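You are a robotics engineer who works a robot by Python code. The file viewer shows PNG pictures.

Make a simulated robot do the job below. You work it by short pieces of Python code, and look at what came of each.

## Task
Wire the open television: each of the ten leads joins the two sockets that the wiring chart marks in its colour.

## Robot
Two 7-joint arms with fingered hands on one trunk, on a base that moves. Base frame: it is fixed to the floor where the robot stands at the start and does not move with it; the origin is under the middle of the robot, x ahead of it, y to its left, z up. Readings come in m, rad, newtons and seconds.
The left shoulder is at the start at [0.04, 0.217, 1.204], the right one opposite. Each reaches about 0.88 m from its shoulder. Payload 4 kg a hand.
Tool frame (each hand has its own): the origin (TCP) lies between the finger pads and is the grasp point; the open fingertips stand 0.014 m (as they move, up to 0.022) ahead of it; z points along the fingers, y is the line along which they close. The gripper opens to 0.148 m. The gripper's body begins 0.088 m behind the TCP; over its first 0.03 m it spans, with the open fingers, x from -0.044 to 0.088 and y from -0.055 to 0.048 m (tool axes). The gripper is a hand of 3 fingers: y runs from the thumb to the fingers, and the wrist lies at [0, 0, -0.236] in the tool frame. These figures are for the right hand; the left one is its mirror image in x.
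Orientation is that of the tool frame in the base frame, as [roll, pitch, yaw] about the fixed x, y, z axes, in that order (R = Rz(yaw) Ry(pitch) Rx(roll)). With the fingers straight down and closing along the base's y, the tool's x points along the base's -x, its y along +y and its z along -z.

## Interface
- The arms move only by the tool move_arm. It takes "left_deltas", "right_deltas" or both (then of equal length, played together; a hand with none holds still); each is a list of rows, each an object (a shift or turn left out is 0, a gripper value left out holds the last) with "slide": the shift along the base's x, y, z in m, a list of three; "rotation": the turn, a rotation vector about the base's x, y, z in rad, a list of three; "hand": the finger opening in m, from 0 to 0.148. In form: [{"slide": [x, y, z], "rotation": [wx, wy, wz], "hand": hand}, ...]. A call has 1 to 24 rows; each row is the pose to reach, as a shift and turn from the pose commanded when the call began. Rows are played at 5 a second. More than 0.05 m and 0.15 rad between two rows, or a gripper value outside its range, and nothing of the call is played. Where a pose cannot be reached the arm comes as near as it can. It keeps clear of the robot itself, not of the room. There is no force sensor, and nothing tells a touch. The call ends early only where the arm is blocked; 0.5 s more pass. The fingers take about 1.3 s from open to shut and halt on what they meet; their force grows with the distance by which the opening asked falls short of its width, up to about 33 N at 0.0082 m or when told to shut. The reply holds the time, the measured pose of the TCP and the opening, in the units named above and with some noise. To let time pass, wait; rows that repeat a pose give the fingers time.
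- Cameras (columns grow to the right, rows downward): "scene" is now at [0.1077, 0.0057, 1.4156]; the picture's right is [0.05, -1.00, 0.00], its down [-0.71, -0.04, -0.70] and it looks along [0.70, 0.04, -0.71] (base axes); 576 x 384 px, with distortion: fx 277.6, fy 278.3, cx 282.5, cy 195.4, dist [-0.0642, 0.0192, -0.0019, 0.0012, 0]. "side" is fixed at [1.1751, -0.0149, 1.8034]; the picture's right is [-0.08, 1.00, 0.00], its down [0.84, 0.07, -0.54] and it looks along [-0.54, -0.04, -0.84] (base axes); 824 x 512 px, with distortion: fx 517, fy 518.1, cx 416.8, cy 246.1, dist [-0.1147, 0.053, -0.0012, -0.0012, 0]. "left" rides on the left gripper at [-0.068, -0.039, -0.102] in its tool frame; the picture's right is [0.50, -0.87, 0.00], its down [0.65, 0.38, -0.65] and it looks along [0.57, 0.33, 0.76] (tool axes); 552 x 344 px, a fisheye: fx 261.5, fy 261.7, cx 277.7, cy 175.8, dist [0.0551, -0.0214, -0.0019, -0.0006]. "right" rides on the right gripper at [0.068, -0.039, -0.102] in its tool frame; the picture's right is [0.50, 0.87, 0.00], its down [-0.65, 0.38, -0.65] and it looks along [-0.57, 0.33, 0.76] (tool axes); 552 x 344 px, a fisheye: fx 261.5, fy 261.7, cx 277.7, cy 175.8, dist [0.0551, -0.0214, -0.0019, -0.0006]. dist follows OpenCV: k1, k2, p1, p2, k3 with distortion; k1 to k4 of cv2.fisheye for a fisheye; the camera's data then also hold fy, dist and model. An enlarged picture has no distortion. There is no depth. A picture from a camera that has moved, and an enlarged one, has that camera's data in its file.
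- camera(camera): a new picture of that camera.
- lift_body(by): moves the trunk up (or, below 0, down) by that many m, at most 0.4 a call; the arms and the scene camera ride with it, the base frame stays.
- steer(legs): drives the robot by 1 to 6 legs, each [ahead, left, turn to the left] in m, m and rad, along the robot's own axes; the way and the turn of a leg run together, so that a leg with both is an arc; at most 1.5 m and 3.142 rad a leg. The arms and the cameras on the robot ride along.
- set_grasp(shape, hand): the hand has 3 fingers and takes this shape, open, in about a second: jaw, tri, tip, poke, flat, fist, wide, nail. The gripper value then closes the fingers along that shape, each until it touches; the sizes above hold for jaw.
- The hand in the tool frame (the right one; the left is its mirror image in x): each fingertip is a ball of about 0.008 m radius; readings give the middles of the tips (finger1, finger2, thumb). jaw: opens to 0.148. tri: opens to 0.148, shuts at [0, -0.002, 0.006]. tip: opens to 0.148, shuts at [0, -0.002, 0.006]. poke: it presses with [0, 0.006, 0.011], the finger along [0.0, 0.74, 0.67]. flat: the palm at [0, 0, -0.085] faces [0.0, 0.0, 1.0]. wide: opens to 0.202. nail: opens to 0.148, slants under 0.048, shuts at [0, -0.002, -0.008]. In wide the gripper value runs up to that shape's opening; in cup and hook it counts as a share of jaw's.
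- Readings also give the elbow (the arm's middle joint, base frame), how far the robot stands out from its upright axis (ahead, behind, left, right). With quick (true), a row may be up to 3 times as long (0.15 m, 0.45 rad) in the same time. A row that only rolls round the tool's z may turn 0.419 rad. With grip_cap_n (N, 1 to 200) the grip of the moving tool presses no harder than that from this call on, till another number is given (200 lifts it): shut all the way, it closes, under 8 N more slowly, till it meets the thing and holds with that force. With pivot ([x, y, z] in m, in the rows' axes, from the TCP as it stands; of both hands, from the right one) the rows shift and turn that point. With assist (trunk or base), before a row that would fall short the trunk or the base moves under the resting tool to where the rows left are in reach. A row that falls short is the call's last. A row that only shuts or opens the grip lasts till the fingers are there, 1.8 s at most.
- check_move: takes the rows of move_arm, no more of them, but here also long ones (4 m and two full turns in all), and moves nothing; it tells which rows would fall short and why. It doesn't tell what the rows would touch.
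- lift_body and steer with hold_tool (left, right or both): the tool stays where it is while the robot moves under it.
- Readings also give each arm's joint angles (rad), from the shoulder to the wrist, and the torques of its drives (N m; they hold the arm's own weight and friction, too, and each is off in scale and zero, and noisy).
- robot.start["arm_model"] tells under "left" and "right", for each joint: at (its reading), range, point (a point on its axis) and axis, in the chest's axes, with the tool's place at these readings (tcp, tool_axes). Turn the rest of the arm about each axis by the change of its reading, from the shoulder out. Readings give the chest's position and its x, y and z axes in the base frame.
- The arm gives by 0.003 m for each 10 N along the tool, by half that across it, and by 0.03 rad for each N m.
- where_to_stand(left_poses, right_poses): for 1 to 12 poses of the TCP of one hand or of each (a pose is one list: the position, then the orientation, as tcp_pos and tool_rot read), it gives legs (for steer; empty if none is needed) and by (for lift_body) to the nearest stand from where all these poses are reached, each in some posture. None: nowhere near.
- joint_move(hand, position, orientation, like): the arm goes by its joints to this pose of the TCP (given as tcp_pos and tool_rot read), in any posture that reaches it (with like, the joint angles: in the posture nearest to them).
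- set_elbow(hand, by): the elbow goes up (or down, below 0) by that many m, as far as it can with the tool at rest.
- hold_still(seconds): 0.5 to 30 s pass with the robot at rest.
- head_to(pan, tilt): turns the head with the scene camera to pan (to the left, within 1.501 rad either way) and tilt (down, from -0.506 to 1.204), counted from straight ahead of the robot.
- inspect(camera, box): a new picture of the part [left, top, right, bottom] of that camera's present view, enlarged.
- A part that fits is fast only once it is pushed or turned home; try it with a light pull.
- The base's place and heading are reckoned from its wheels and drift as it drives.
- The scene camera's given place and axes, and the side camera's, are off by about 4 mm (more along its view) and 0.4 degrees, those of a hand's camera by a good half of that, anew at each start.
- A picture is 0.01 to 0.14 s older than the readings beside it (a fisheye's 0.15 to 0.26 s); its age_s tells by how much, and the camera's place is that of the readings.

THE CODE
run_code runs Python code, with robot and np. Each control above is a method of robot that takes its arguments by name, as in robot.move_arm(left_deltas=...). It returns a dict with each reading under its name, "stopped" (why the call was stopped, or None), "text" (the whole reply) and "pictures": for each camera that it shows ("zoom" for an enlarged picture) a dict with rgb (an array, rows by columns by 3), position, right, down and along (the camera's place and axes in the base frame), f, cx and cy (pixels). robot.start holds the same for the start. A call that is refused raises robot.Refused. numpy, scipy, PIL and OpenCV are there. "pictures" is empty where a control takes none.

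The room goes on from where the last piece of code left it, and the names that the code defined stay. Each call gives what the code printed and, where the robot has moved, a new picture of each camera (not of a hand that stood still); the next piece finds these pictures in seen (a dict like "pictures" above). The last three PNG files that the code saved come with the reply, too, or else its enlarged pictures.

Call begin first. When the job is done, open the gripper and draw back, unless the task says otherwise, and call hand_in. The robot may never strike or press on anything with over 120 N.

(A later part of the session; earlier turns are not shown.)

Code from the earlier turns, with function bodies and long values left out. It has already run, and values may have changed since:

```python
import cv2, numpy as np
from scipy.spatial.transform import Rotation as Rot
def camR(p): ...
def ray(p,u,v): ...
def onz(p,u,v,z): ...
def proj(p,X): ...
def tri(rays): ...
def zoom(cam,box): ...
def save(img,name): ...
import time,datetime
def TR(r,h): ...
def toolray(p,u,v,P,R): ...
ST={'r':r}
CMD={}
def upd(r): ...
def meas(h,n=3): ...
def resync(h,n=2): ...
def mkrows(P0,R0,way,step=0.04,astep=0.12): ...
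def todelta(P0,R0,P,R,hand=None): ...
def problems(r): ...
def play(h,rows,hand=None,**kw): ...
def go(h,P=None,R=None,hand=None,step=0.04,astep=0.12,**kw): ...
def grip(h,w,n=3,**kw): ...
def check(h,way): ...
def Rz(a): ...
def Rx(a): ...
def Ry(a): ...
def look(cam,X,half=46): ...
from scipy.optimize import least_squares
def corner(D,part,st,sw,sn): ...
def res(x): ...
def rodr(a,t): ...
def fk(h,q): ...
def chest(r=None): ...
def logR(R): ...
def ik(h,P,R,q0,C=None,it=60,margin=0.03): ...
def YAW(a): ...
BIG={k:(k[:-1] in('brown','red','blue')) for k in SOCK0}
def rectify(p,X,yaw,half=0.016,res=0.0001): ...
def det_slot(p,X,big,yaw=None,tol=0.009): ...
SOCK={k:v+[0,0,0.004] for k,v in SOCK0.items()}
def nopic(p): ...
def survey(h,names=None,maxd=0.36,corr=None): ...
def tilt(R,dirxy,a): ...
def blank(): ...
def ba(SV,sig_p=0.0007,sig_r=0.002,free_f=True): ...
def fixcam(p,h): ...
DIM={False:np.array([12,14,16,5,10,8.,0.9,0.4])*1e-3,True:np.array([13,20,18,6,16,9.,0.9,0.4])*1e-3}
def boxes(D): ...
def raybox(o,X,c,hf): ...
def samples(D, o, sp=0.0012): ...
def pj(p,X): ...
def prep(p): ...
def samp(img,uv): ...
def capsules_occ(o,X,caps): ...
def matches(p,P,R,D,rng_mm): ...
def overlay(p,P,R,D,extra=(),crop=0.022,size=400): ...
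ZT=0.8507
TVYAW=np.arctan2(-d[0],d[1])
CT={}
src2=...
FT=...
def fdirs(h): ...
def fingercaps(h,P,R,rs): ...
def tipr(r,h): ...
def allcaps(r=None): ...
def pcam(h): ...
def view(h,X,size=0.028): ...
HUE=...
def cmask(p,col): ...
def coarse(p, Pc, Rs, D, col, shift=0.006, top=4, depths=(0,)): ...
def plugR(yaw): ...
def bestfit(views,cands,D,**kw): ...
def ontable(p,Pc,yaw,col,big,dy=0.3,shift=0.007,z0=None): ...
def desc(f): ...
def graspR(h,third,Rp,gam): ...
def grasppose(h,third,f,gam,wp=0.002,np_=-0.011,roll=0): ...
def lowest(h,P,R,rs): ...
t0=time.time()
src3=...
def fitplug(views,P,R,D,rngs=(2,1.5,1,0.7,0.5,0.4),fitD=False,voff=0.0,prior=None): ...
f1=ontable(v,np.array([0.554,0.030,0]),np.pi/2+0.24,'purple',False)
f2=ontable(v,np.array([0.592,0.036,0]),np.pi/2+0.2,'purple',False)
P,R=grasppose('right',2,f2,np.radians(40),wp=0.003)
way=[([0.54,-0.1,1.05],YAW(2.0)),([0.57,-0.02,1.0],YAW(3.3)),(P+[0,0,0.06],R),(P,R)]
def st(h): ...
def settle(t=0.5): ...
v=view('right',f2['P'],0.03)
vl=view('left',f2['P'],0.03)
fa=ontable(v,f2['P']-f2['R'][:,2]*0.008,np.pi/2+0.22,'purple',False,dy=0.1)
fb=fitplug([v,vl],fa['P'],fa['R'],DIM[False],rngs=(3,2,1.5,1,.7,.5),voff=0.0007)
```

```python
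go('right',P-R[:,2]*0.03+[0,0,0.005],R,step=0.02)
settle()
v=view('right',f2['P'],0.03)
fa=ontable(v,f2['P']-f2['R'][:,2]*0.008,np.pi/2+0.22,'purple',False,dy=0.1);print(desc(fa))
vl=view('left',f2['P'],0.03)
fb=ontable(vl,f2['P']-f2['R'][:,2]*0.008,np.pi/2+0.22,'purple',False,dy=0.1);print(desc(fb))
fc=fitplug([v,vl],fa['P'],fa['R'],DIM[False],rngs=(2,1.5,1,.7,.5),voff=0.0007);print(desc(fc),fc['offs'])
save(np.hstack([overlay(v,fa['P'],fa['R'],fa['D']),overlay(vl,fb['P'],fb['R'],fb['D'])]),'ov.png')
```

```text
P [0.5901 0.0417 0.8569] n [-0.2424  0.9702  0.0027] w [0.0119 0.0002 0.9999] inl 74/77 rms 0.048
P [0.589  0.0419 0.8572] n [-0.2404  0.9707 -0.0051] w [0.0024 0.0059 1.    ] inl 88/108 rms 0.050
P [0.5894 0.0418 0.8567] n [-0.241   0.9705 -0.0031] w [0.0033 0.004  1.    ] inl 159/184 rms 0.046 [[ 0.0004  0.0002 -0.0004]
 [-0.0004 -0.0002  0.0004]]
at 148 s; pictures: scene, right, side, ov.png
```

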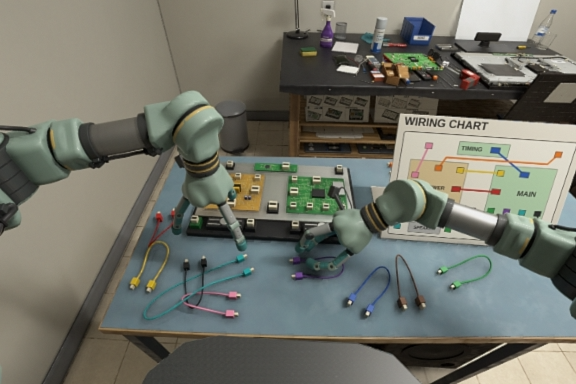

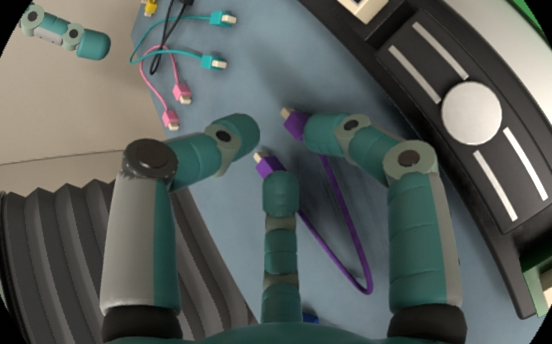

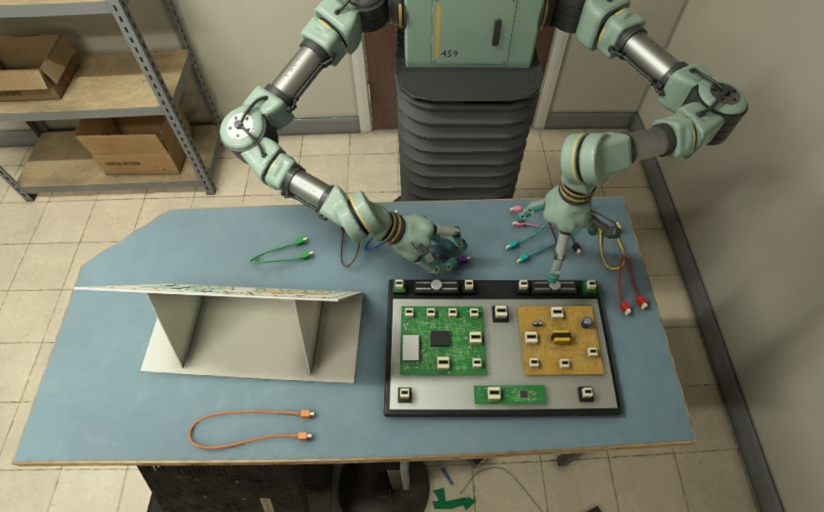

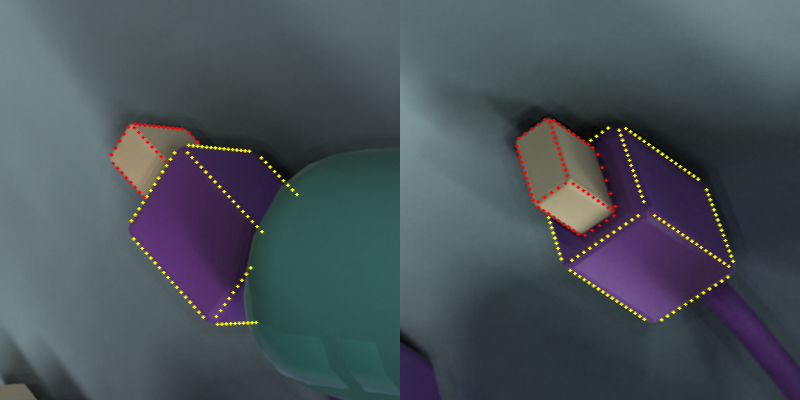

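```python
ZT=0.8499
def goto(h,P,R,hand=None,step=0.02,astep=0.1,n=1):
    # go so that the *measured* pose is P,R
    Pm,Rm=TR(ST['r'],h);Pc,Rc=CMD[h]
    ok=go(h,P+(Pc-Pm),R@Rm.T@Rc,hand,step,astep)
    for i in range(n):
        if not ok: break
        Pm,Rm=TR(settle(),h);Pc,Rc=CMD[h]
        if np.linalg.norm(P-Pm)<0.0004 and np.linalg.norm(logR(R@Rm.T))<0.004: break
        ok=go(h,Pc+(P-Pm),R@Rm.T@Rc)
    Pm,Rm=TR(settle(),h)
    return ok,(Pm-P)*1000
f2=dict(fa);f2['R']=plugR(np.arctan2(fa['R'][1,2],fa['R'][0,2]));f2['P']=np.array([0.5898,0.0417,0.8569])
P,R=grasppose('right',2,f2,np.radians(40),wp=0.0032,np_=-0.0112)
print(goto('right',P+[0,0,0.014],R,step=0.01))
print(goto('right',P,R,step=0.005,n=0))
v0=view('right',f2['P'],0.035);vl0=view('left',f2['P'],0.035)
st('right')
print(grip('right',0.0,n=3,grip_cap_n=10));settle(1.0);st('right')
v=view('right',f2['P'],0.035);vl=view('left',f2['P'],0.035)
save(np.vstack([np.hstack([v0['rgb'],vl0['rgb']]),np.hstack([v['rgb'],vl['rgb']])]),'ov.png')
```

```text
(True, array([ 0.1235, -0.6887,  0.0844]))
(True, array([ 0.7235,  2.0113, -0.0156]))
right tcp [0.5931, 0.0334, 0.8701] q [1.122, 0.665, -1.487, 1.703, -1.489, 0.949, -1.262] elbow [0.4919, -0.3759, 1.0778] w 0.0266 tips r [0.0206 0.0205 0.0204]
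(0.0062, array([[ 0.0118,  0.004 ,  0.0051],
       [-0.0125,  0.0067,  0.0049],
       [-0.0003, -0.0037,  0.0041]]))
right tcp [0.5935, 0.0335, 0.8708] q [1.122, 0.663, -1.487, 1.702, -1.489, 0.949, -1.262] elbow [0.4919, -0.3759, 1.0778] w 0.0063 tips r [0.0122 0.0142 0.0037]
at 156 s; pictures: scene, right, side, ov.png
```

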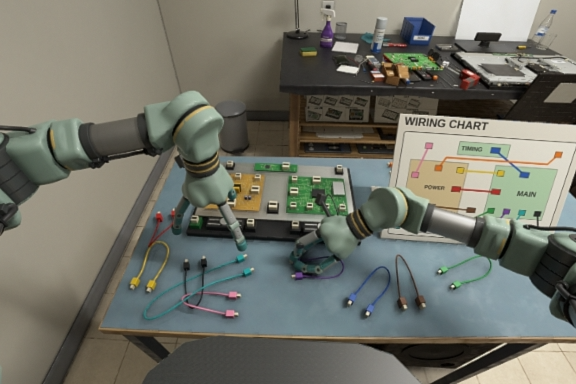

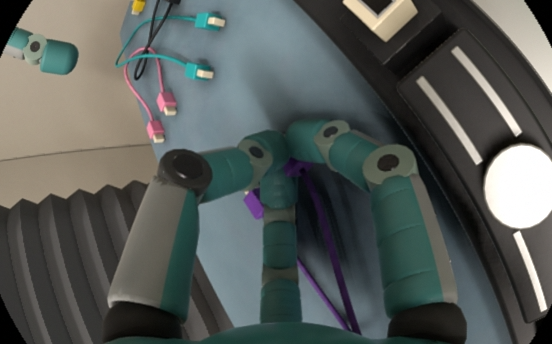

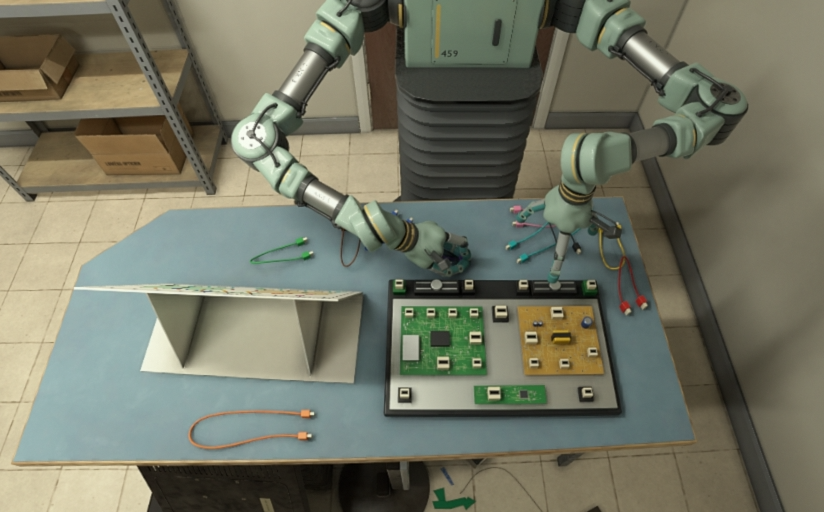

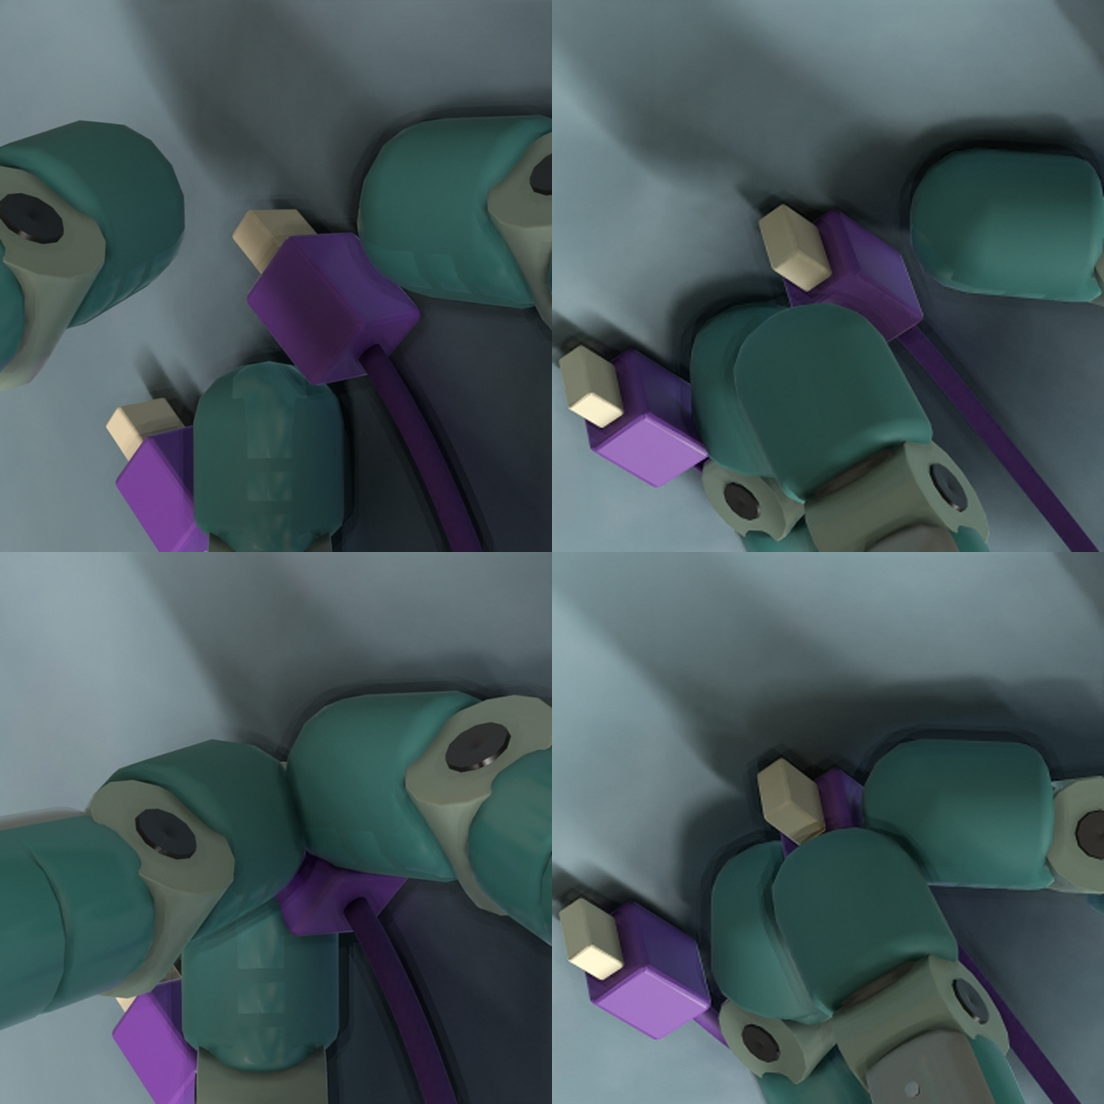

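```python
fg=fitplug([vl],fb['P'],fb['R'],DIM[False],prior=lambda P,R:np.r_[(P[2]-0.857)/0.001]);print(desc(fg))
Pm,Rm=TR(ST['r'],'right')
for tp in ST['r']['right_fingertips']: print('tip in plug',f2['R'].T@(Pm+Rm@tp-f2['P'])*1000)
go('right',CMD['right'][0]+[0,0,0.025],step=0.006);settle()
st('right')
v=view('right',f2['P']+[0,0,0.025],0.035);vl=view('left',f2['P']+[0,0,0.025],0.035);vs=view('scene',f2['P']+[0,0,0.025],0.035)
save(np.hstack([v['rgb'],vl['rgb']]),'ov.png');save(vs['rgb'],'ov2.png')
```

```text
P [0.5883 0.0413 0.8571] n [-0.247   0.9612 -0.1224] w [-0.0559  0.112   0.9921] inl 39/49 rms 0.046
tip in plug [-12.7973   6.6621  -7.9123]
tip in plug [10.908   5.6315 -9.3868]
tip in plug [-1.3178 14.0878 -3.332 ]
right tcp [0.5947, 0.0327, 0.8956] q [1.164, 0.677, -1.477, 1.742, -1.489, 0.974, -1.22] elbow [0.4959, -0.3854, 1.0906] w 0.0059 tips r [0.0114 0.0142 0.0039]
at 158 s; pictures: scene, right, side, ov.png, ov2.png
```

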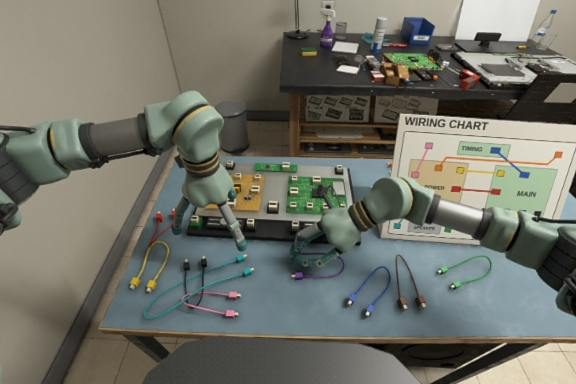

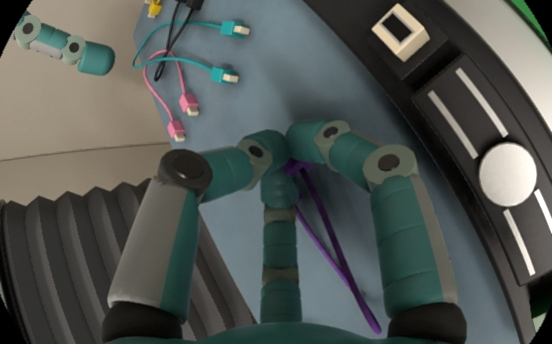

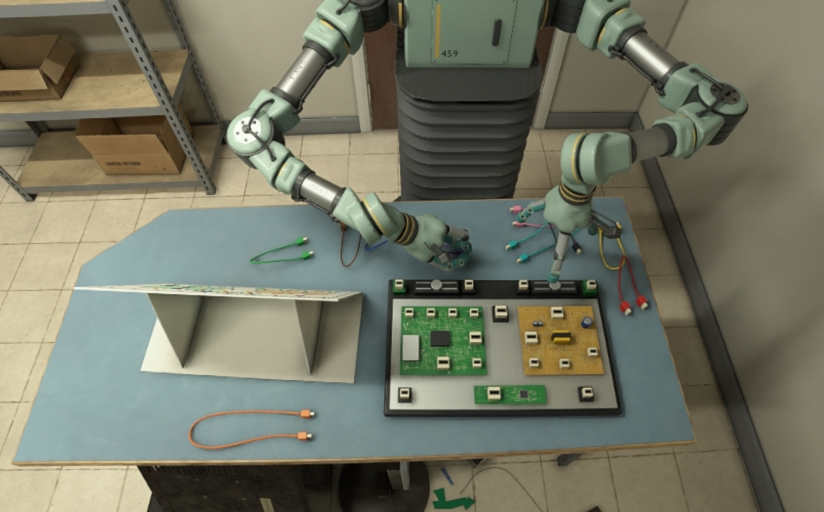

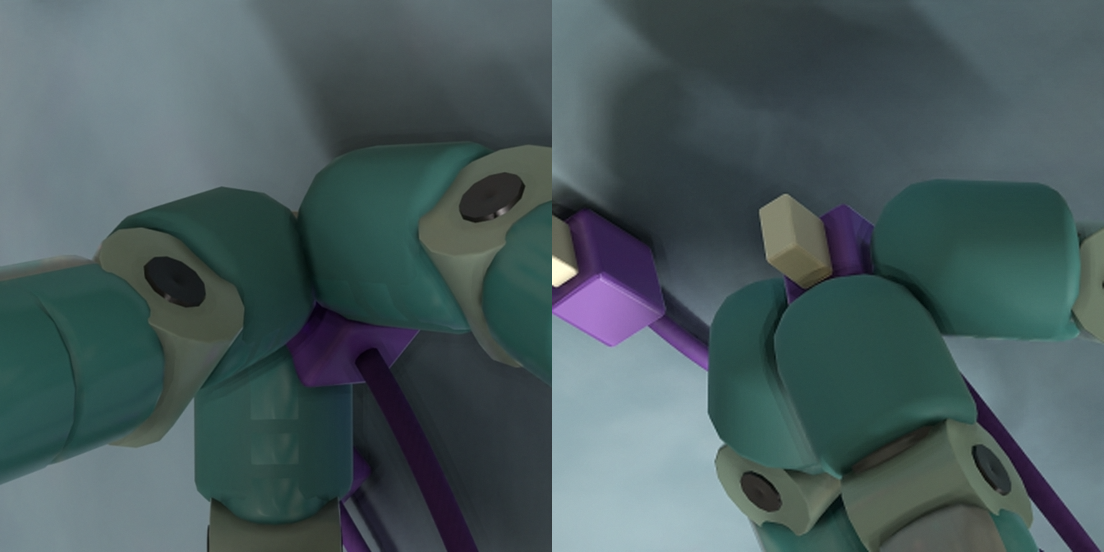

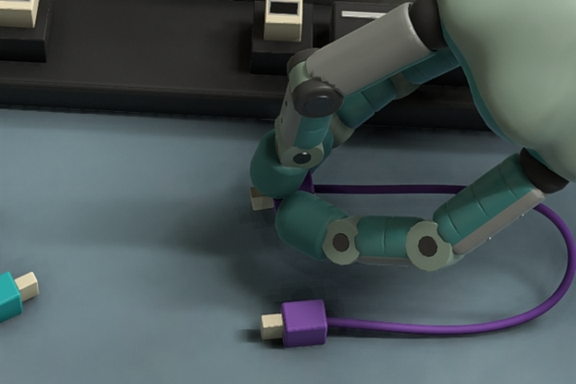

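```python
go('left',[0.60,0.24,0.99],YAW(1.3))
go('right',[0.585,0.02,0.96],step=0.015)
ims=[zoom('scene',[240,190,400,297])['rgb']]
go('right',[0.57,0.0,1.0],YAW(3.38),step=0.015,astep=0.08);settle()
ims.append(zoom('scene',[240,190,400,297])['rgb'])
st('right')
save(np.hstack(ims),'ov.png')
```

```text
right tcp [0.5696, 0.0017, 0.9985] q [1.831, 0.361, -1.799, 1.941, -1.876, 1.627, -0.677] elbow [0.5491, -0.2744, 1.2905] w 0.0072 tips r [0.0115 0.0142 0.0048]
at 164 s; pictures: scene, right, left, side, ov.png
```

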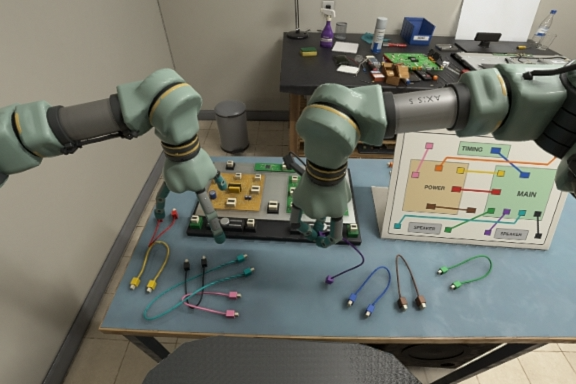

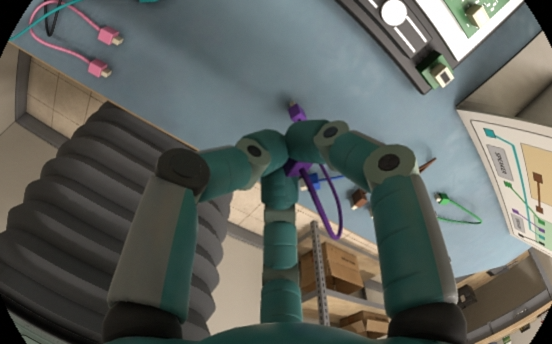

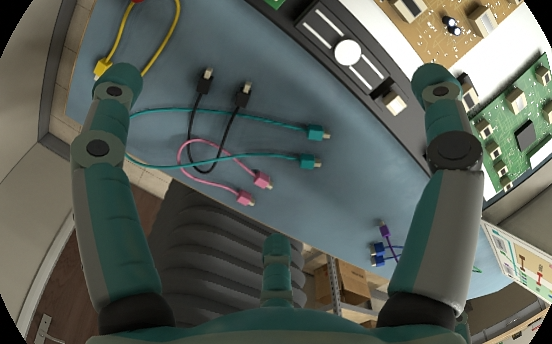

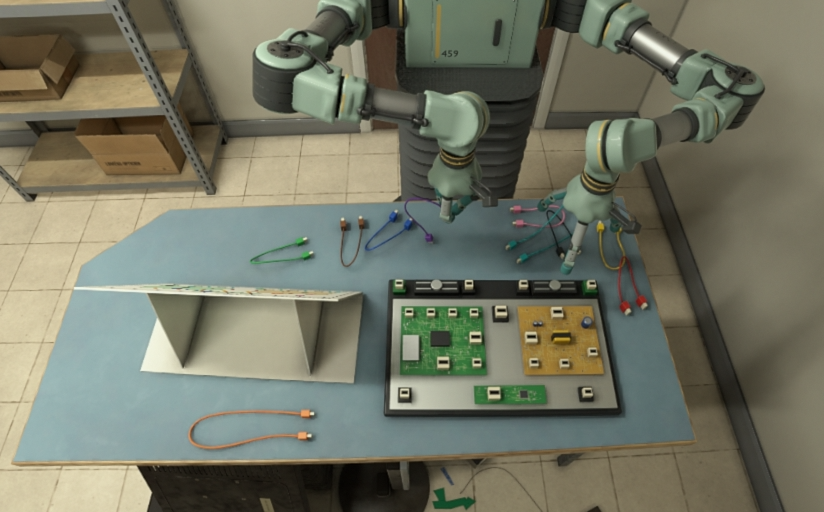

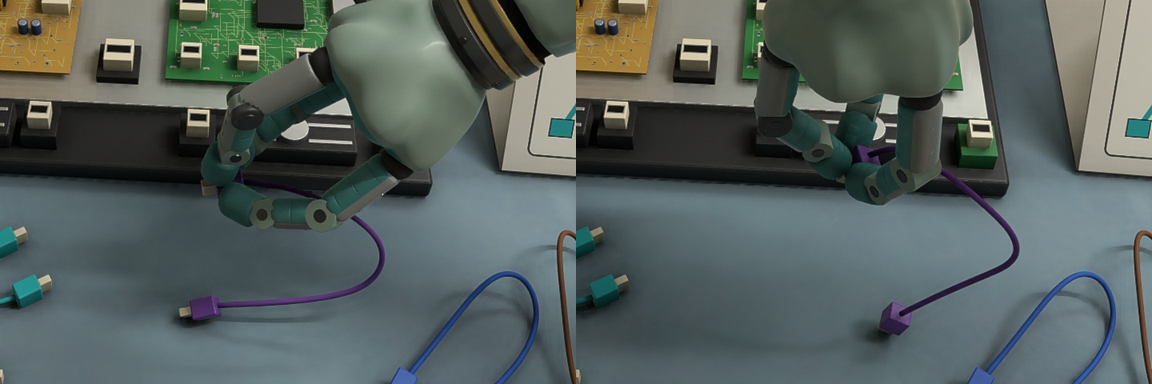

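```python
Pm,Rm=TR(ST['r'],'right')
go('right',[0.57,0.0,1.06],YAW(3.38),step=0.015)
go('right',[0.57,0.0,1.06],YAW(1.7),astep=0.1);go('right',[0.57,0.0,1.06],YAW(0.08),astep=0.1)
def sockR(sg): 
    w=sg*np.array([-np.sin(TVYAW),np.cos(TVYAW),0]);n=np.array([0,0,-1.]);return np.array([np.cross(w,n),w,n]).T
Ri=graspR('right',2,sockR(-1),np.radians(35))
go('right',[0.58,0.02,1.02],Ri,step=0.015,astep=0.08);settle(1.0)
st('right')
save(np.hstack([zoom('scene',[200,150,400,283])['rgb'],cv2.resize(zoom('side',[370,120,570,270])['rgb'],(618,384))]),'ov.png')
```

```text
right tcp [0.5792, 0.0194, 1.0188] q [1.283, 0.642, -1.148, 2.04, -1.998, 1.543, 2.464] elbow [0.5149, -0.371, 1.1296] w 0.0072 tips r [0.0115 0.0142 0.0048]
at 179 s; pictures: scene, right, side, ov.png
```

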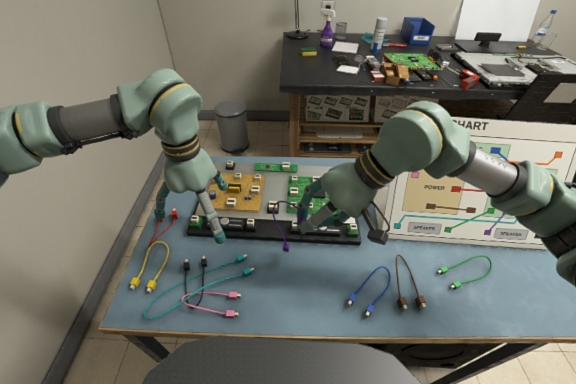

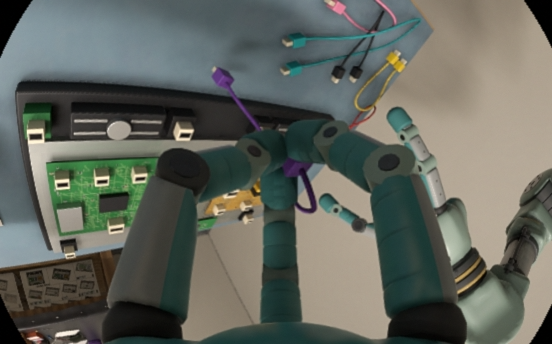

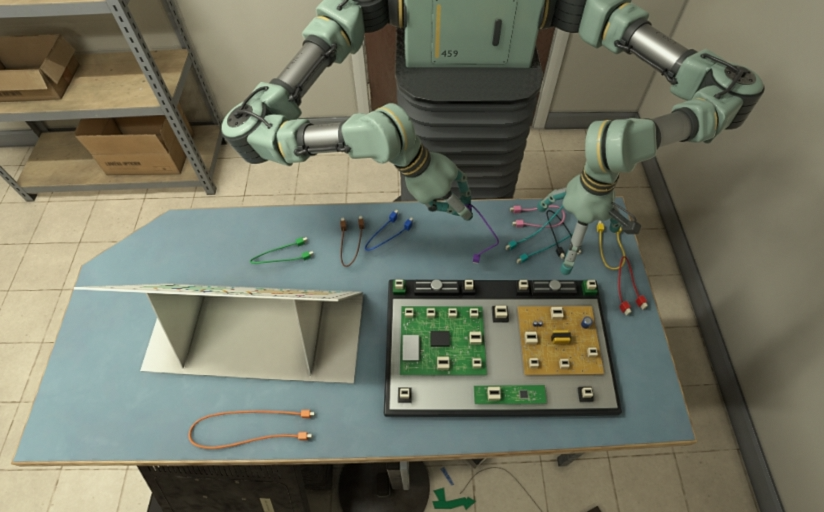

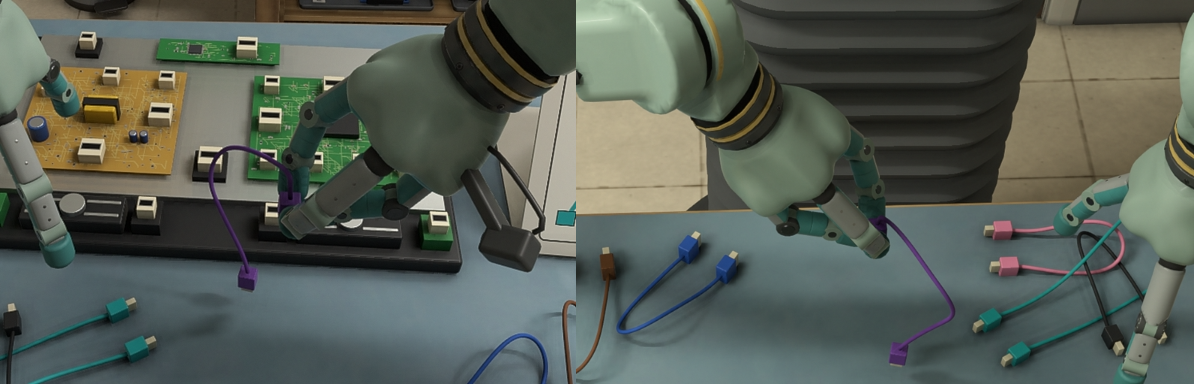

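```python
src4=r'''
OTHER={'left':'right','right':'left'}
def handcaps(h,P,R,rs):
    c=fingercaps(h,P,R,rs);z=R[:,2]
    c+=[(P-z*0.122,P-z*0.135,0.05),(P-z*0.15,P-z*0.2,0.04),(P-z*0.236,P-z*0.237,0.06)]
    cp=P+R@(CT[h][0]-CT[h][1][:,2]*0.012)
    c+=[(cp,cp,0.022),(cp,P-z*0.15,0.012)]
    return c
def armcaps(h,q,C=None):
    Cp,CR=C or chest();p,R,pts,axs=fk(h,q);W=Cp+pts@CR.T
    return [(W[1],W[3],0.065),(W[3],W[3],0.08),(W[3],W[5],0.055)]
def spheres(caps,sp=0.008):
    o=[]
    for A,B,rad in caps:
        n=max(1,int(np.linalg.norm(B-A)/max(sp,rad*0.5))+2) if np.linalg.norm(B-A)>0.002 else 1
        o.append(np.c_[A+(B-A)*np.linspace(0,1,n)[:,None],np.full(n,rad)])
    return np.vstack(o)
def boxd(X,c,R,hf):
    l=np.abs((X-c)@R)-hf;return np.linalg.norm(np.maximum(l,0),axis=1)+np.minimum(l.max(1),0)
def envboxes():
    Rt=Rz(0.115);Rv=Rz(TVYAW);cv_=SOCK['red2']*0+(SOCK['teal2']+SOCK['black2'])/2+Rv@[0.122,0,0]
    Rc=Rz(0.046)@Ry(0.53)
    return [('table',np.array([0.72,-0.13,ZT-0.02]),Rt,np.array([0.285,0.64,0.02])),
      ('tv',np.r_[cv_[:2],0.866],Rv,np.array([0.145,0.225,0.0145])),
      ('chart',np.array([0.77,-0.372,0.982]),Rc,np.array([0.006,0.218,0.158])),
      ('chartbk',np.array([0.83,-0.37,0.93]),Rz(0.046),np.array([0.06,0.15,0.1]))]+[(k,SOCK[k]-[0,0,0.008],Rv,np.array([0.010,0.011,0.008]) if BIG[k] else np.array([0.007,0.008,0.008])) for k in SOCK]+\
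      [('plug_'+k,SOCK[k]+[0,0,0.009],Rv,np.array([0.0065,0.010 if BIG[k] else 0.007,0.009])) for k in DONE]
DONE=set()
def envclear(caps,skip=(),B=None):
    S=spheres(caps);best=(9,'')
    for nm,c,R,hf in B or envboxes():
        if nm in skip: continue
        d=(boxd(S[:,:3],c,R,hf)-S[:,3]).min()
        if d<best[0]:best=(round(float(d),4),nm)
    return best
def capclear(a,b):
    A=spheres(a);B=spheres(b);return float((np.linalg.norm(A[:,None,:3]-B[None,:,:3],axis=2)-A[:,3:]-B[:,3]).min())
def nowcaps(h,arm=True):
    r=ST['r'];return handcaps(h,*TR(r,h),tipr(r,h))+(armcaps(h,r[h+'_joint angles']) if arm else [])
def bodycaps():
    Cp,CR=chest();return [(Cp+CR@[0.06,y,-0.2],Cp+CR@[0.06,y,-0.6],0.15) for y in(-0.03,0.03)]+[(Cp+CR@[0,-0.05,0],Cp+CR@[0,0.05,0],0.12)]
def segocc(o,X,S):
    d=X-o;L=np.linalg.norm(d);d=d/L;t=np.clip((S[:,:3]-o)@d,0.02,L);return float((np.linalg.norm(o+d*t[:,None]-S[:,:3],axis=1)-S[:,3]).min())
def ikpath(h,rows,q=None):
    q=np.array(ST['r'][h+'_joint angles']) if q is None else q;qs=[]
    for P,R in rows:
        q,ok=ik(h,P,R,q,it=25);qs.append(q)
        if not ok: return qs,False
    return qs,True
def camposes(h,X,d,dist,uv=(278,110),rolls=np.arange(0,6.28,0.35)):
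    c=np.array([(uv[0]-277.7)/261,(uv[1]-175.8)/261]);a=np.linalg.norm(c);vc=np.r_[c/max(a,1e-9)*np.sin(a),np.cos(a)];vt=CT[h][1]@vc
    R0_=Rot.align_vectors([d],[vt])[0].as_matrix()
    for ro in rolls:
        R=rodr(d,ro)@R0_;yield X-d*dist-R@CT[h][0],R
def dirv(az,el): return np.array([np.cos(el)*np.cos(az),np.cos(el)*np.sin(az),-np.sin(el)])
def planobs(h,X,dirs,dists=(0.2,),rs=0.082,others=None,see=None,minc=0.025,top=1,uvs=((278,100),(220,110),(340,110))):
    oc=others or nowcaps(OTHER[h]);So=spheres(oc);P0,R0_=TR(ST['r'],h);q0=np.array(ST['r'][h+'_joint angles']);B=envboxes();c=[]
    for d in dirs:
      for dist in dists:
        if segocc(X-d*dist,X if see is None else see,So)<0.0: continue
        for uv in uvs:
          for P,R in camposes(h,X,d,dist,uv):
            if R[2,2]>-0.25: continue
            c.append((np.linalg.norm(logR(R@R0_.T))+2*np.linalg.norm(P-P0)+0.5*(1+R[2,2]),P,R))
    c.sort(key=lambda a:a[0]);out=[]
    for s,P,R in c[:250]:
        hc=handcaps(h,P,R,rs)
        if envclear(hc,B=B)[0]<minc or capclear(hc,oc)<minc or capclear(hc,bodycaps())<0.03: continue
        qs,ok=ikpath(h,mkrows(P0,R0_,[(P,R)],0.1,0.35),q0)
        if not ok or envclear(armcaps(h,qs[-1]),B=B)[0]<0.03: continue
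        out.append((P,R))
        if len(out)>=top:break
    return out
def pathclear(h,way,rs=None,skip=()):
    P0,R0_=TR(ST['r'],h);rows=mkrows(P0,R0_,way,0.03,0.15);oc=nowcaps(OTHER[h]);B=envboxes();rs=tipr(ST['r'],h) if rs is None else rs
    qs,ok=ikpath(h,rows);e=(9,'');o=9;a=(9,'')
    for (P,R),q in zip(rows,qs):
        hc=handcaps(h,P,R,rs);e=min(e,envclear(hc,skip,B));o=min(o,capclear(hc,oc));a=min(a,envclear(armcaps(h,q),B=B))
    return dict(ik=ok,env=e,other=round(o,4),arm=a,q=np.round(qs[-1],2))
def localize(h,maxn=5,only=None):
    p=pcam(h);So=spheres([c for hh in('left','right') for c in (fingercaps(hh,*TR(ST['r'],hh),tipr(ST['r'],hh)) if hh==h else nowcaps(hh))]);c=[]
    for k in only or SOCK:
        if k in DONE: continue
        d=SOCK[k]-p['position'];dist=np.linalg.norm(d);u,v=proj(p,SOCK[k])
        if dist>0.42 or -d[2]/dist<0.35 or d@p['along']<0.4*dist or not(35<u<517 and 22<v<300): continue
        if segocc(p['position'],SOCK[k],So)<0.003: continue
        c.append((dist,k,u,v))
    c.sort();ob=[]
    for dist,k,u,v in c[:maxn+4]:
        u=np.clip(u,30,522);v=np.clip(v,30,314)
        z=fixcam(zoom(h,[u-30,v-30,u+30,v+30]),h);b=det_slot(z,SOCK[k],BIG[k])
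        if b: ob.append((k,nopic(z),b['uv']))
        if len(ob)>=maxn:break
    Pt=TR(ST['r'],h)[0]
    def res(x):
        dR=cv2.Rodrigues(x[3:])[0];o=[]
        for k,z,uv in ob:
            X=dR.T@(SOCK[k]-Pt-x[:3])+Pt;o+=list((pj(z,X)-uv)/z['f']*((X-z['position'])@z['along'])/0.00004)
        return np.r_[o,x[:3]/0.001,x[3:]/0.0015]
    s=least_squares(res,np.zeros(6),x_scale=0.001,loss='soft_l1',f_scale=3)
    return dict(t=s.x[:3],dR=cv2.Rodrigues(s.x[3:])[0],c=Pt,ks=[o[0] for o in ob],rms=float(np.sqrt(np.mean(s.fun[:-6]**2))*0.04) if ob else -1,x=s.x)
def applyloc(p,L):
    q=dict(p);q['position']=L['c']+L['t']+L['dR']@(p['position']-L['c']);q['right'],q['down'],q['along']=(L['dR']@camR(p)).T;return q
def truepose(h,L):
    P,R=TR(ST['r'],h);return P+L['t'],L['dR']@R
'''
exec(src4)
P,R=TR(ST['r'],'right')
# in-hand guess from the pick
Pg,Rg=Pm,Rm
print(envclear(nowcaps('right')),capclear(nowcaps('left'),nowcaps('right')))
Ppick=np.array([0.5935,0.0335,0.8708]);Rpick=graspR('right',2,f2['R'],np.radians(40))
INH={'right':(Rpick.T@(fg['P']-Ppick),Rpick.T@fg['R'])}
print(INH)
def plugnow(h):
    P,R=TR(ST['r'],h);return P+R@INH[h][0],R@INH[h][1]
X,Rp=plugnow('right');print(X,Rp)
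t0=time.time()
o=planobs('left',X,[dirv(np.radians(a),np.radians(e)) for a in(-60,-45) for e in(0,10)],see=X+Rp[:,2]*0.006);print(o,time.time()-t0)
print(pathclear('left',o))
blank()
```

```text
(0.1343, 'purple2') 0.1394476921902713
{'right': (array([-0.0032,  0.0048,  0.0155]), array([[-0.9996, -0.0271, -0.0067],
       [ 0.0263, -0.8385, -0.5442],
       [ 0.0091, -0.5442,  0.8389]]))}
[0.5814 0.0325 1.0088] [[ 0.9946  0.1036  0.0082]
 [ 0.1032 -0.9941  0.0329]
 [ 0.0115 -0.0318 -0.9994]]
[(array([0.5174, 0.0829, 1.0319]), array([[ 0.538 , -0.7946,  0.2814],
       [-0.254 , -0.4711, -0.8447],
       [ 0.8038,  0.383 , -0.4552]]))] 0.3116741180419922
{'ik': True, 'env': (0.0942, 'brown1'), 'other': 0.0271, 'arm': (0.0984, 'table'), 'q': array([ 0.7 ,  0.83, -0.72,  2.39, -2.07,  1.11,  1.61])}
at 179 s; pictures: blank.png
```

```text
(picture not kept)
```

```python
print('free',tri([ray(seen['scene'],286,246),ray(seen['side'],476,258)]))
o=planobs('left',X,[dirv(np.radians(a),np.radians(e)) for a in(-60,-50) for e in(0,10)],dists=(0.235,),see=X+Rp[:,2]*0.006,minc=0.04);print(o)
print(pathclear('left',o));print(check('left',o))
go('left',*o[0]);settle();st('left')
v1=view('left',X,0.03);vr=view('right',X-Rp[:,2]*0.012,0.025)
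def rots(R,amp,st_=0.15):
    g=np.arange(-amp,amp+1e-6,st_);return [cv2.Rodrigues(np.array([a,b,c]))[0]@R for a in g for b in g for c in g]
D=DIM[False]
c=coarse(v1,X-Rp[:,2]*0.008,rots(Rp,0.15),D,'purple',0.005,top=4);print([a[0] for a in c])
f=bestfit([v1],c,D,prior=lambda P,R:(P-X)/0.003);print(desc(f))
save(np.hstack([overlay(v1,f['P'],f['R'],D,size=500),overlay(vr,f['P'],f['R'],D,size=500)]),'ov.png')
```

```text
free (array([0.6045, 0.0642, 0.887 ]), [0.002066360465468708, 0.0020663604654687037])
[(array([0.5042, 0.1087, 1.0527]), array([[ 0.6464, -0.7332,  0.2112],
       [-0.3392, -0.5241, -0.7812],
       [ 0.6835,  0.4333, -0.5875]]))]
{'ik': True, 'env': (0.0958, 'brown1'), 'other': 0.0469, 'arm': (0.14, 'table'), 'q': array([ 0.87,  0.88, -0.73,  2.4 , -1.97,  1.31,  1.68])}
every row is in reach
left fingertips at the last pose, as now bent (base frame): [[0.428, 0.105, 1.02], [0.52, 0.057, 1.117], [0.564, 0.145, 1.015]]
left tcp [0.5031, 0.1068, 1.0551] q [0.888, 0.88, -0.731, 2.419, -1.974, 1.314, 1.709] elbow [0.3429, 0.5119, 1.0694] w 0.1479 tips r [0.082  0.0814 0.0816]
[1.3909800424647343, 1.2920988240777662, 1.2861414440520518, 1.2109890807250032]
P [0.5785 0.0328 1.0083] n [ 0.0067  0.0485 -0.9988] w [ 0.1276 -0.9907 -0.0472] inl 70/73 rms 0.040
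at 183 s; pictures: scene, left, side, ov.png
```

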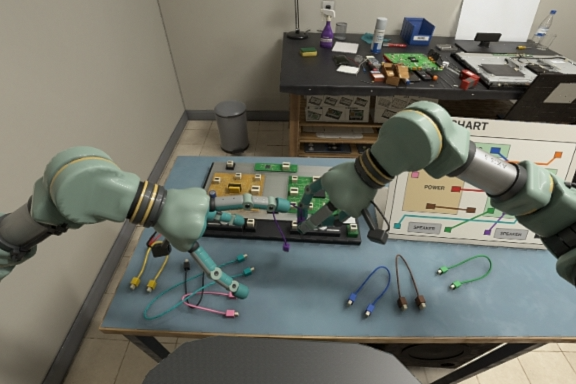

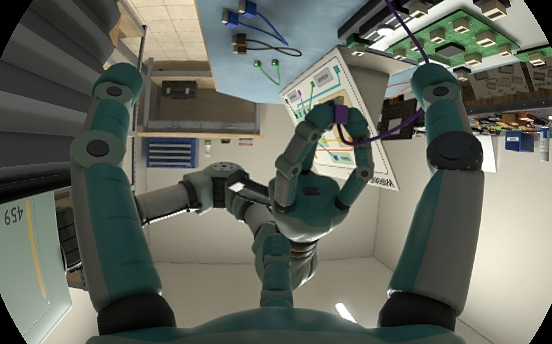

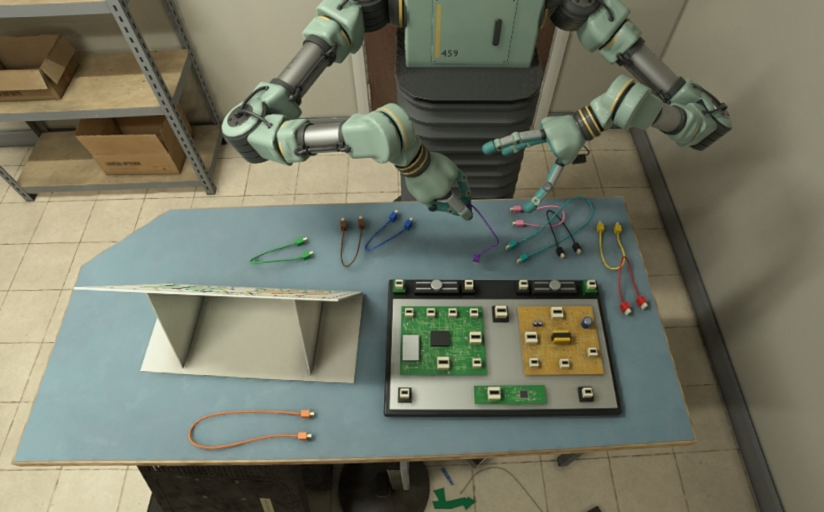

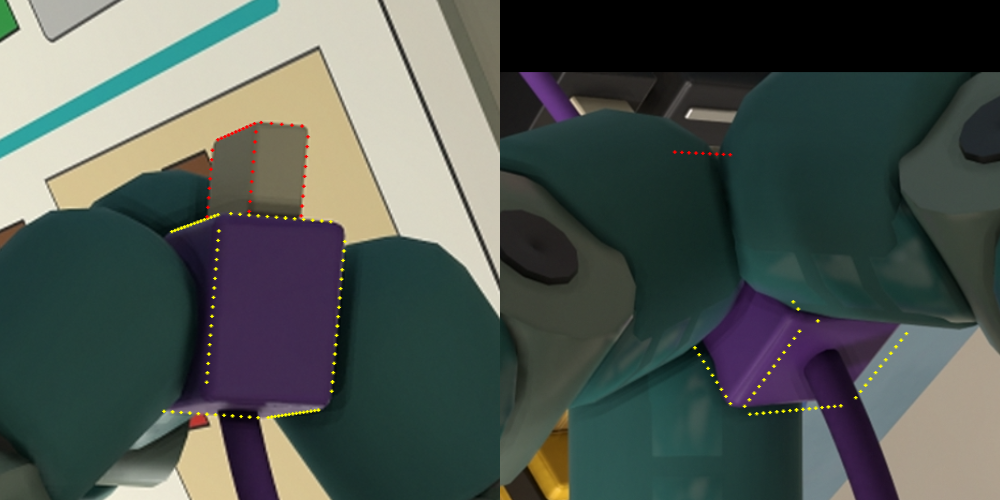

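```python
P,R=TR(ST['r'],'right')
fj=fitplug([v1,vr],f['P'],f['R'],D,rngs=(2,1.5,1,.7,.5,.4),voff=0.0007);print(desc(fj),fj['offs'])
INH['right']=(R.T@(fj['P']+fj['offs'][1]-P),R.T@fj['R'])
ov=[overlay(vr,fj['P']+fj['offs'][1],fj['R'],D)]
go('left',CMD['left'][0]+[0,0.05,0],step=0.02)
go('right',CMD['right'][0]+[-0.02,0,0.08],step=0.015);settle(1.5)
Xf=np.array([0.585,0.064,0.967])
va=view('left',Xf,0.04);vb=view('right',Xf,0.04);vc=view('scene',Xf,0.04);vd=view('side',Xf,0.04)
save(np.hstack([va['rgb'],vb['rgb']]),'ov.png');save(np.hstack([vc['rgb'],cv2.resize(vd['rgb'],(618,384))]),'ov2.png')
```

```text
P [0.5785 0.0325 1.0079] n [ 0.0074  0.0471 -0.9989] w [ 0.1265 -0.9909 -0.0458] inl 94/100 rms 0.038 [[ 0.0001  0.0002  0.0004]
 [-0.0001 -0.0002 -0.0004]]
at 187 s; pictures: scene, right, left, side, ov.png, ov2.png
```

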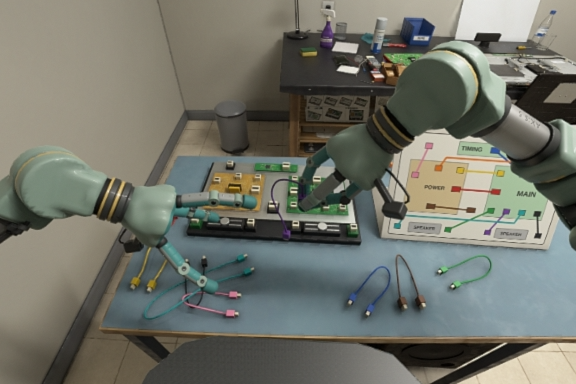

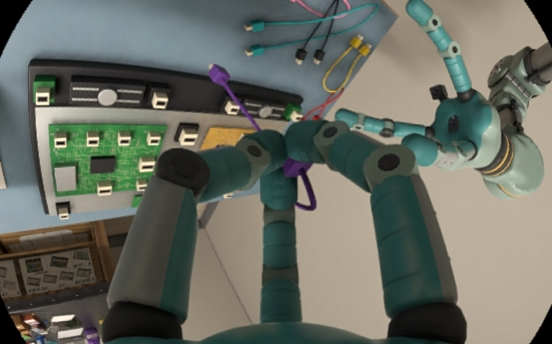

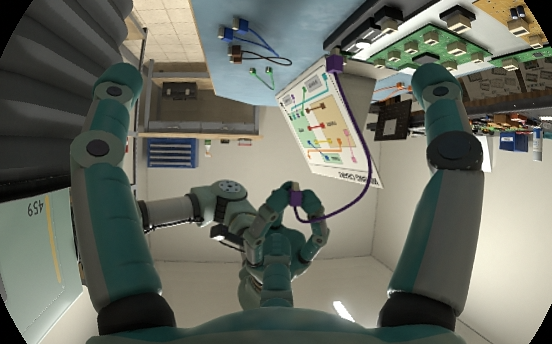

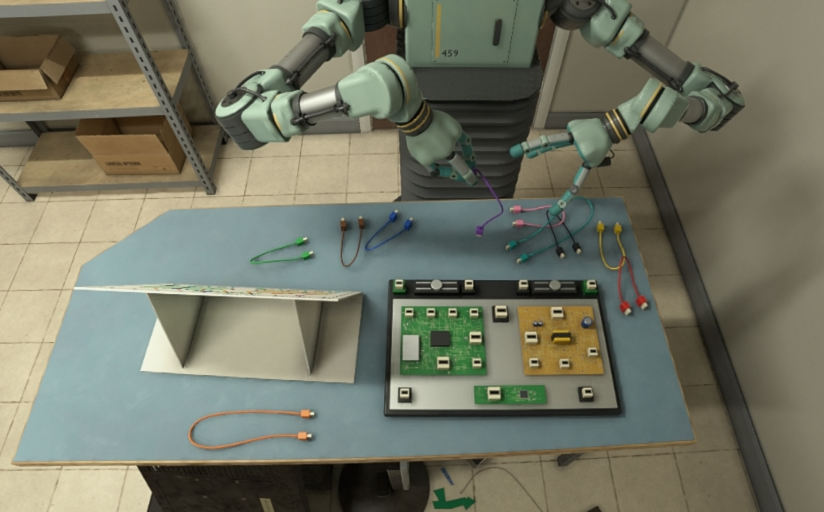

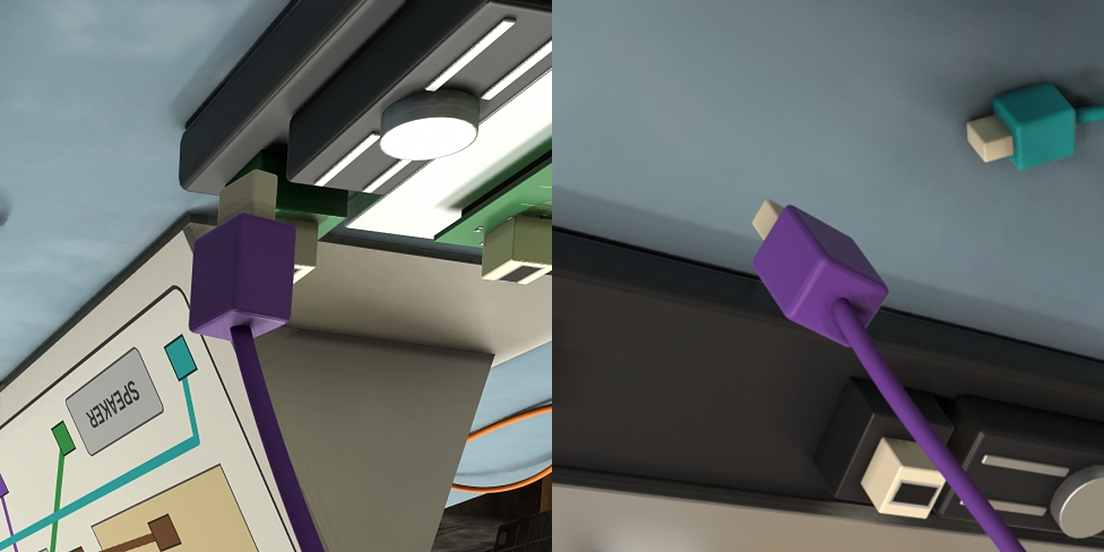

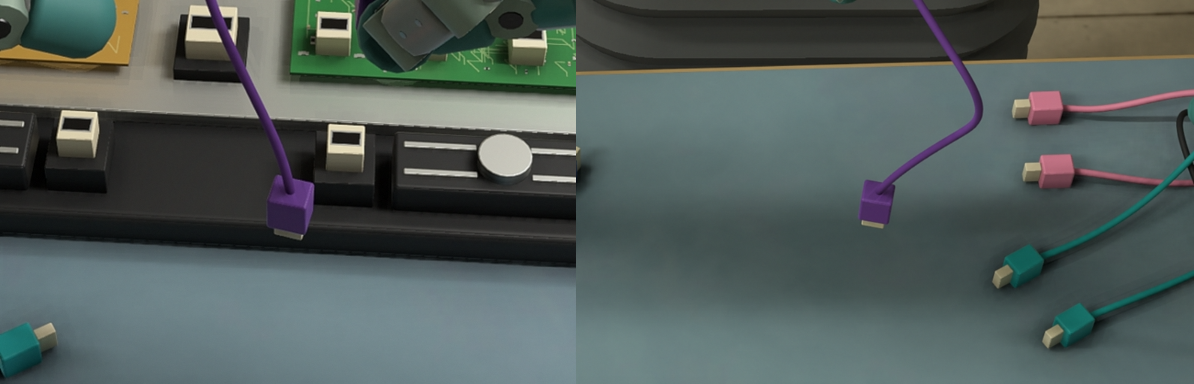

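```python
src5=r'''
def blob(p,col,near=None):
    m=cmask(p,col).astype(np.uint8);dt=cv2.distanceTransform(m,cv2.DIST_L2,5)
    if near is not None:
        u=pj(p,near);yy,xx=np.mgrid[:m.shape[0],:m.shape[1]];s=p['f']/((near-p['position'])@p['along'])
        dt=dt*np.exp(-0.5*((xx-u[0])**2+(yy-u[1])**2)/(0.03*s)**2)
    dt=cv2.GaussianBlur(dt,(0,0),3);v,u=np.unravel_index(dt.argmax(),dt.shape);return u,v
def hangRs(n0,amp=0.3,st_=0.15,rolls=np.arange(0,np.pi,0.2)):
    n0=np.array(n0,float);n0/=np.linalg.norm(n0);a=np.cross(n0,[0.3,0.9,0.31]);a/=np.linalg.norm(a);b=np.cross(n0,a);R0_=np.array([a,b,n0]).T
    g=np.arange(-amp,amp+1e-6,st_);return [R0_@cv2.Rodrigues(np.array([x,y,0.]))[0]@Rz(r_) for x in g for y in g if x*x+y*y<=amp*amp*1.3+1e-9 for r_ in rolls]
def findfree(views,col,big,near,Rs,Xc=None,shift=0.003):
    D=DIM[big]
    if Xc is None: Xc,e=tri([ray(v,*blob(v,col,near)) for v in views])
    c=[]
    for v in views[:2]: c+=coarse(v,Xc,Rs,D,col,shift,top=4)
    return bestfit(views,[(s,Xc+R[:,2]*D[2]/2,R) for s,P,R in c]+c[:1],D,voff=0.0008,rngs=(2.5,2,1.5,1,.7,.5,.4))
def fullpics(cams=('scene','side','left','right')):
    return [fixcam(robot.camera(camera=c)['pictures'][c],c) for c in cams]
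def carve(col,lo,hi,views,need=None,res=0.003,dil=3):
    G=np.stack(np.meshgrid(*[np.arange(a,b,res) for a,b in zip(lo,hi)]),-1).reshape(-1,3);cnt=np.zeros(len(G),int);need=need or len(views)
    for i,p in enumerate(views):
        m=cv2.dilate(cmask(p,col),np.ones((dil,dil)));ok=(G-p['position'])@p['along']>0.02
        uv=np.round(proj(p,G)).astype(int);H,W=m.shape;ok&=(uv[:,0]>=0)&(uv[:,0]<W)&(uv[:,1]>=0)&(uv[:,1]<H)
        cnt[ok]+=m[uv[ok,1],uv[ok,0]]>0
        k=cnt+(len(views)-1-i)>=need;G=G[k];cnt=cnt[k]
        if len(G)<2:break
    return G
'''
exec(src5)
t0=time.time()
ff=findfree([va,vb],'purple',False,Xf,hangRs([0,0,-1]));print(desc(ff),ff['offs'],time.time()-t0)
save(np.hstack([overlay(v,ff['P']+o,ff['R'],D) for v,o in zip([va,vb],ff['offs'])]),'ov.png')
vv=[view('left',ff['P']+[0,0,0.08],0.11),view('scene',ff['P']+[0,0,0.08],0.11),view('side',ff['P']+[0,0,0.08],0.11)]
G=carve('purple',ff['P']-[0.08,0.08,0],ff['P']+[0.1,0.1,0.2],vv,dil=13)
print(len(G))
for z in np.arange(0.97,1.15,0.015):
    k=(G[:,2]>=z)&(G[:,2]<z+0.015)
    if k.any():print(round(z,3),G[k].mean(0),G[k].std(0))
print(plugnow('right')[0])
```

```text
P [0.5873 0.0597 0.9523] n [ 0.0146  0.0061 -0.9999] w [0.1297 0.9915 0.0079] inl 185/206 rms 0.046 [[-0.      0.0003 -0.0001]
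 [ 0.     -0.0003  0.0001]] 4.444789171218872
1284
0.97 [0.5843 0.0658 0.9749] [0.0057 0.0051 0.0043]
0.985 [0.5893 0.071  0.9912] [0.0039 0.0039 0.0042]
1.0 [0.5918 0.0782 1.0064] [0.0033 0.004  0.0042]
1.015 [0.6012 0.0773 1.0212] [0.0119 0.0147 0.0041]
1.03 [0.6048 0.0839 1.0358] [0.0125 0.016  0.0042]
1.045 [0.6193 0.076  1.0514] [0.0175 0.0211 0.0041]
1.06 [0.614  0.0857 1.066 ] [0.01   0.0103 0.0042]
1.075 [0.6058 0.0835 1.0819] [0.0099 0.0086 0.0043]
1.09 [0.5772 0.0559 1.0974] [0.021  0.0168 0.0041]
1.105 [0.5724 0.0477 1.1108] [0.0112 0.0103 0.0042]
1.12 [0.5682 0.042  1.1205] [0.003  0.0036 0.0008]
[0.561  0.0344 1.0858]
at 187 s; pictures: ov.png
```

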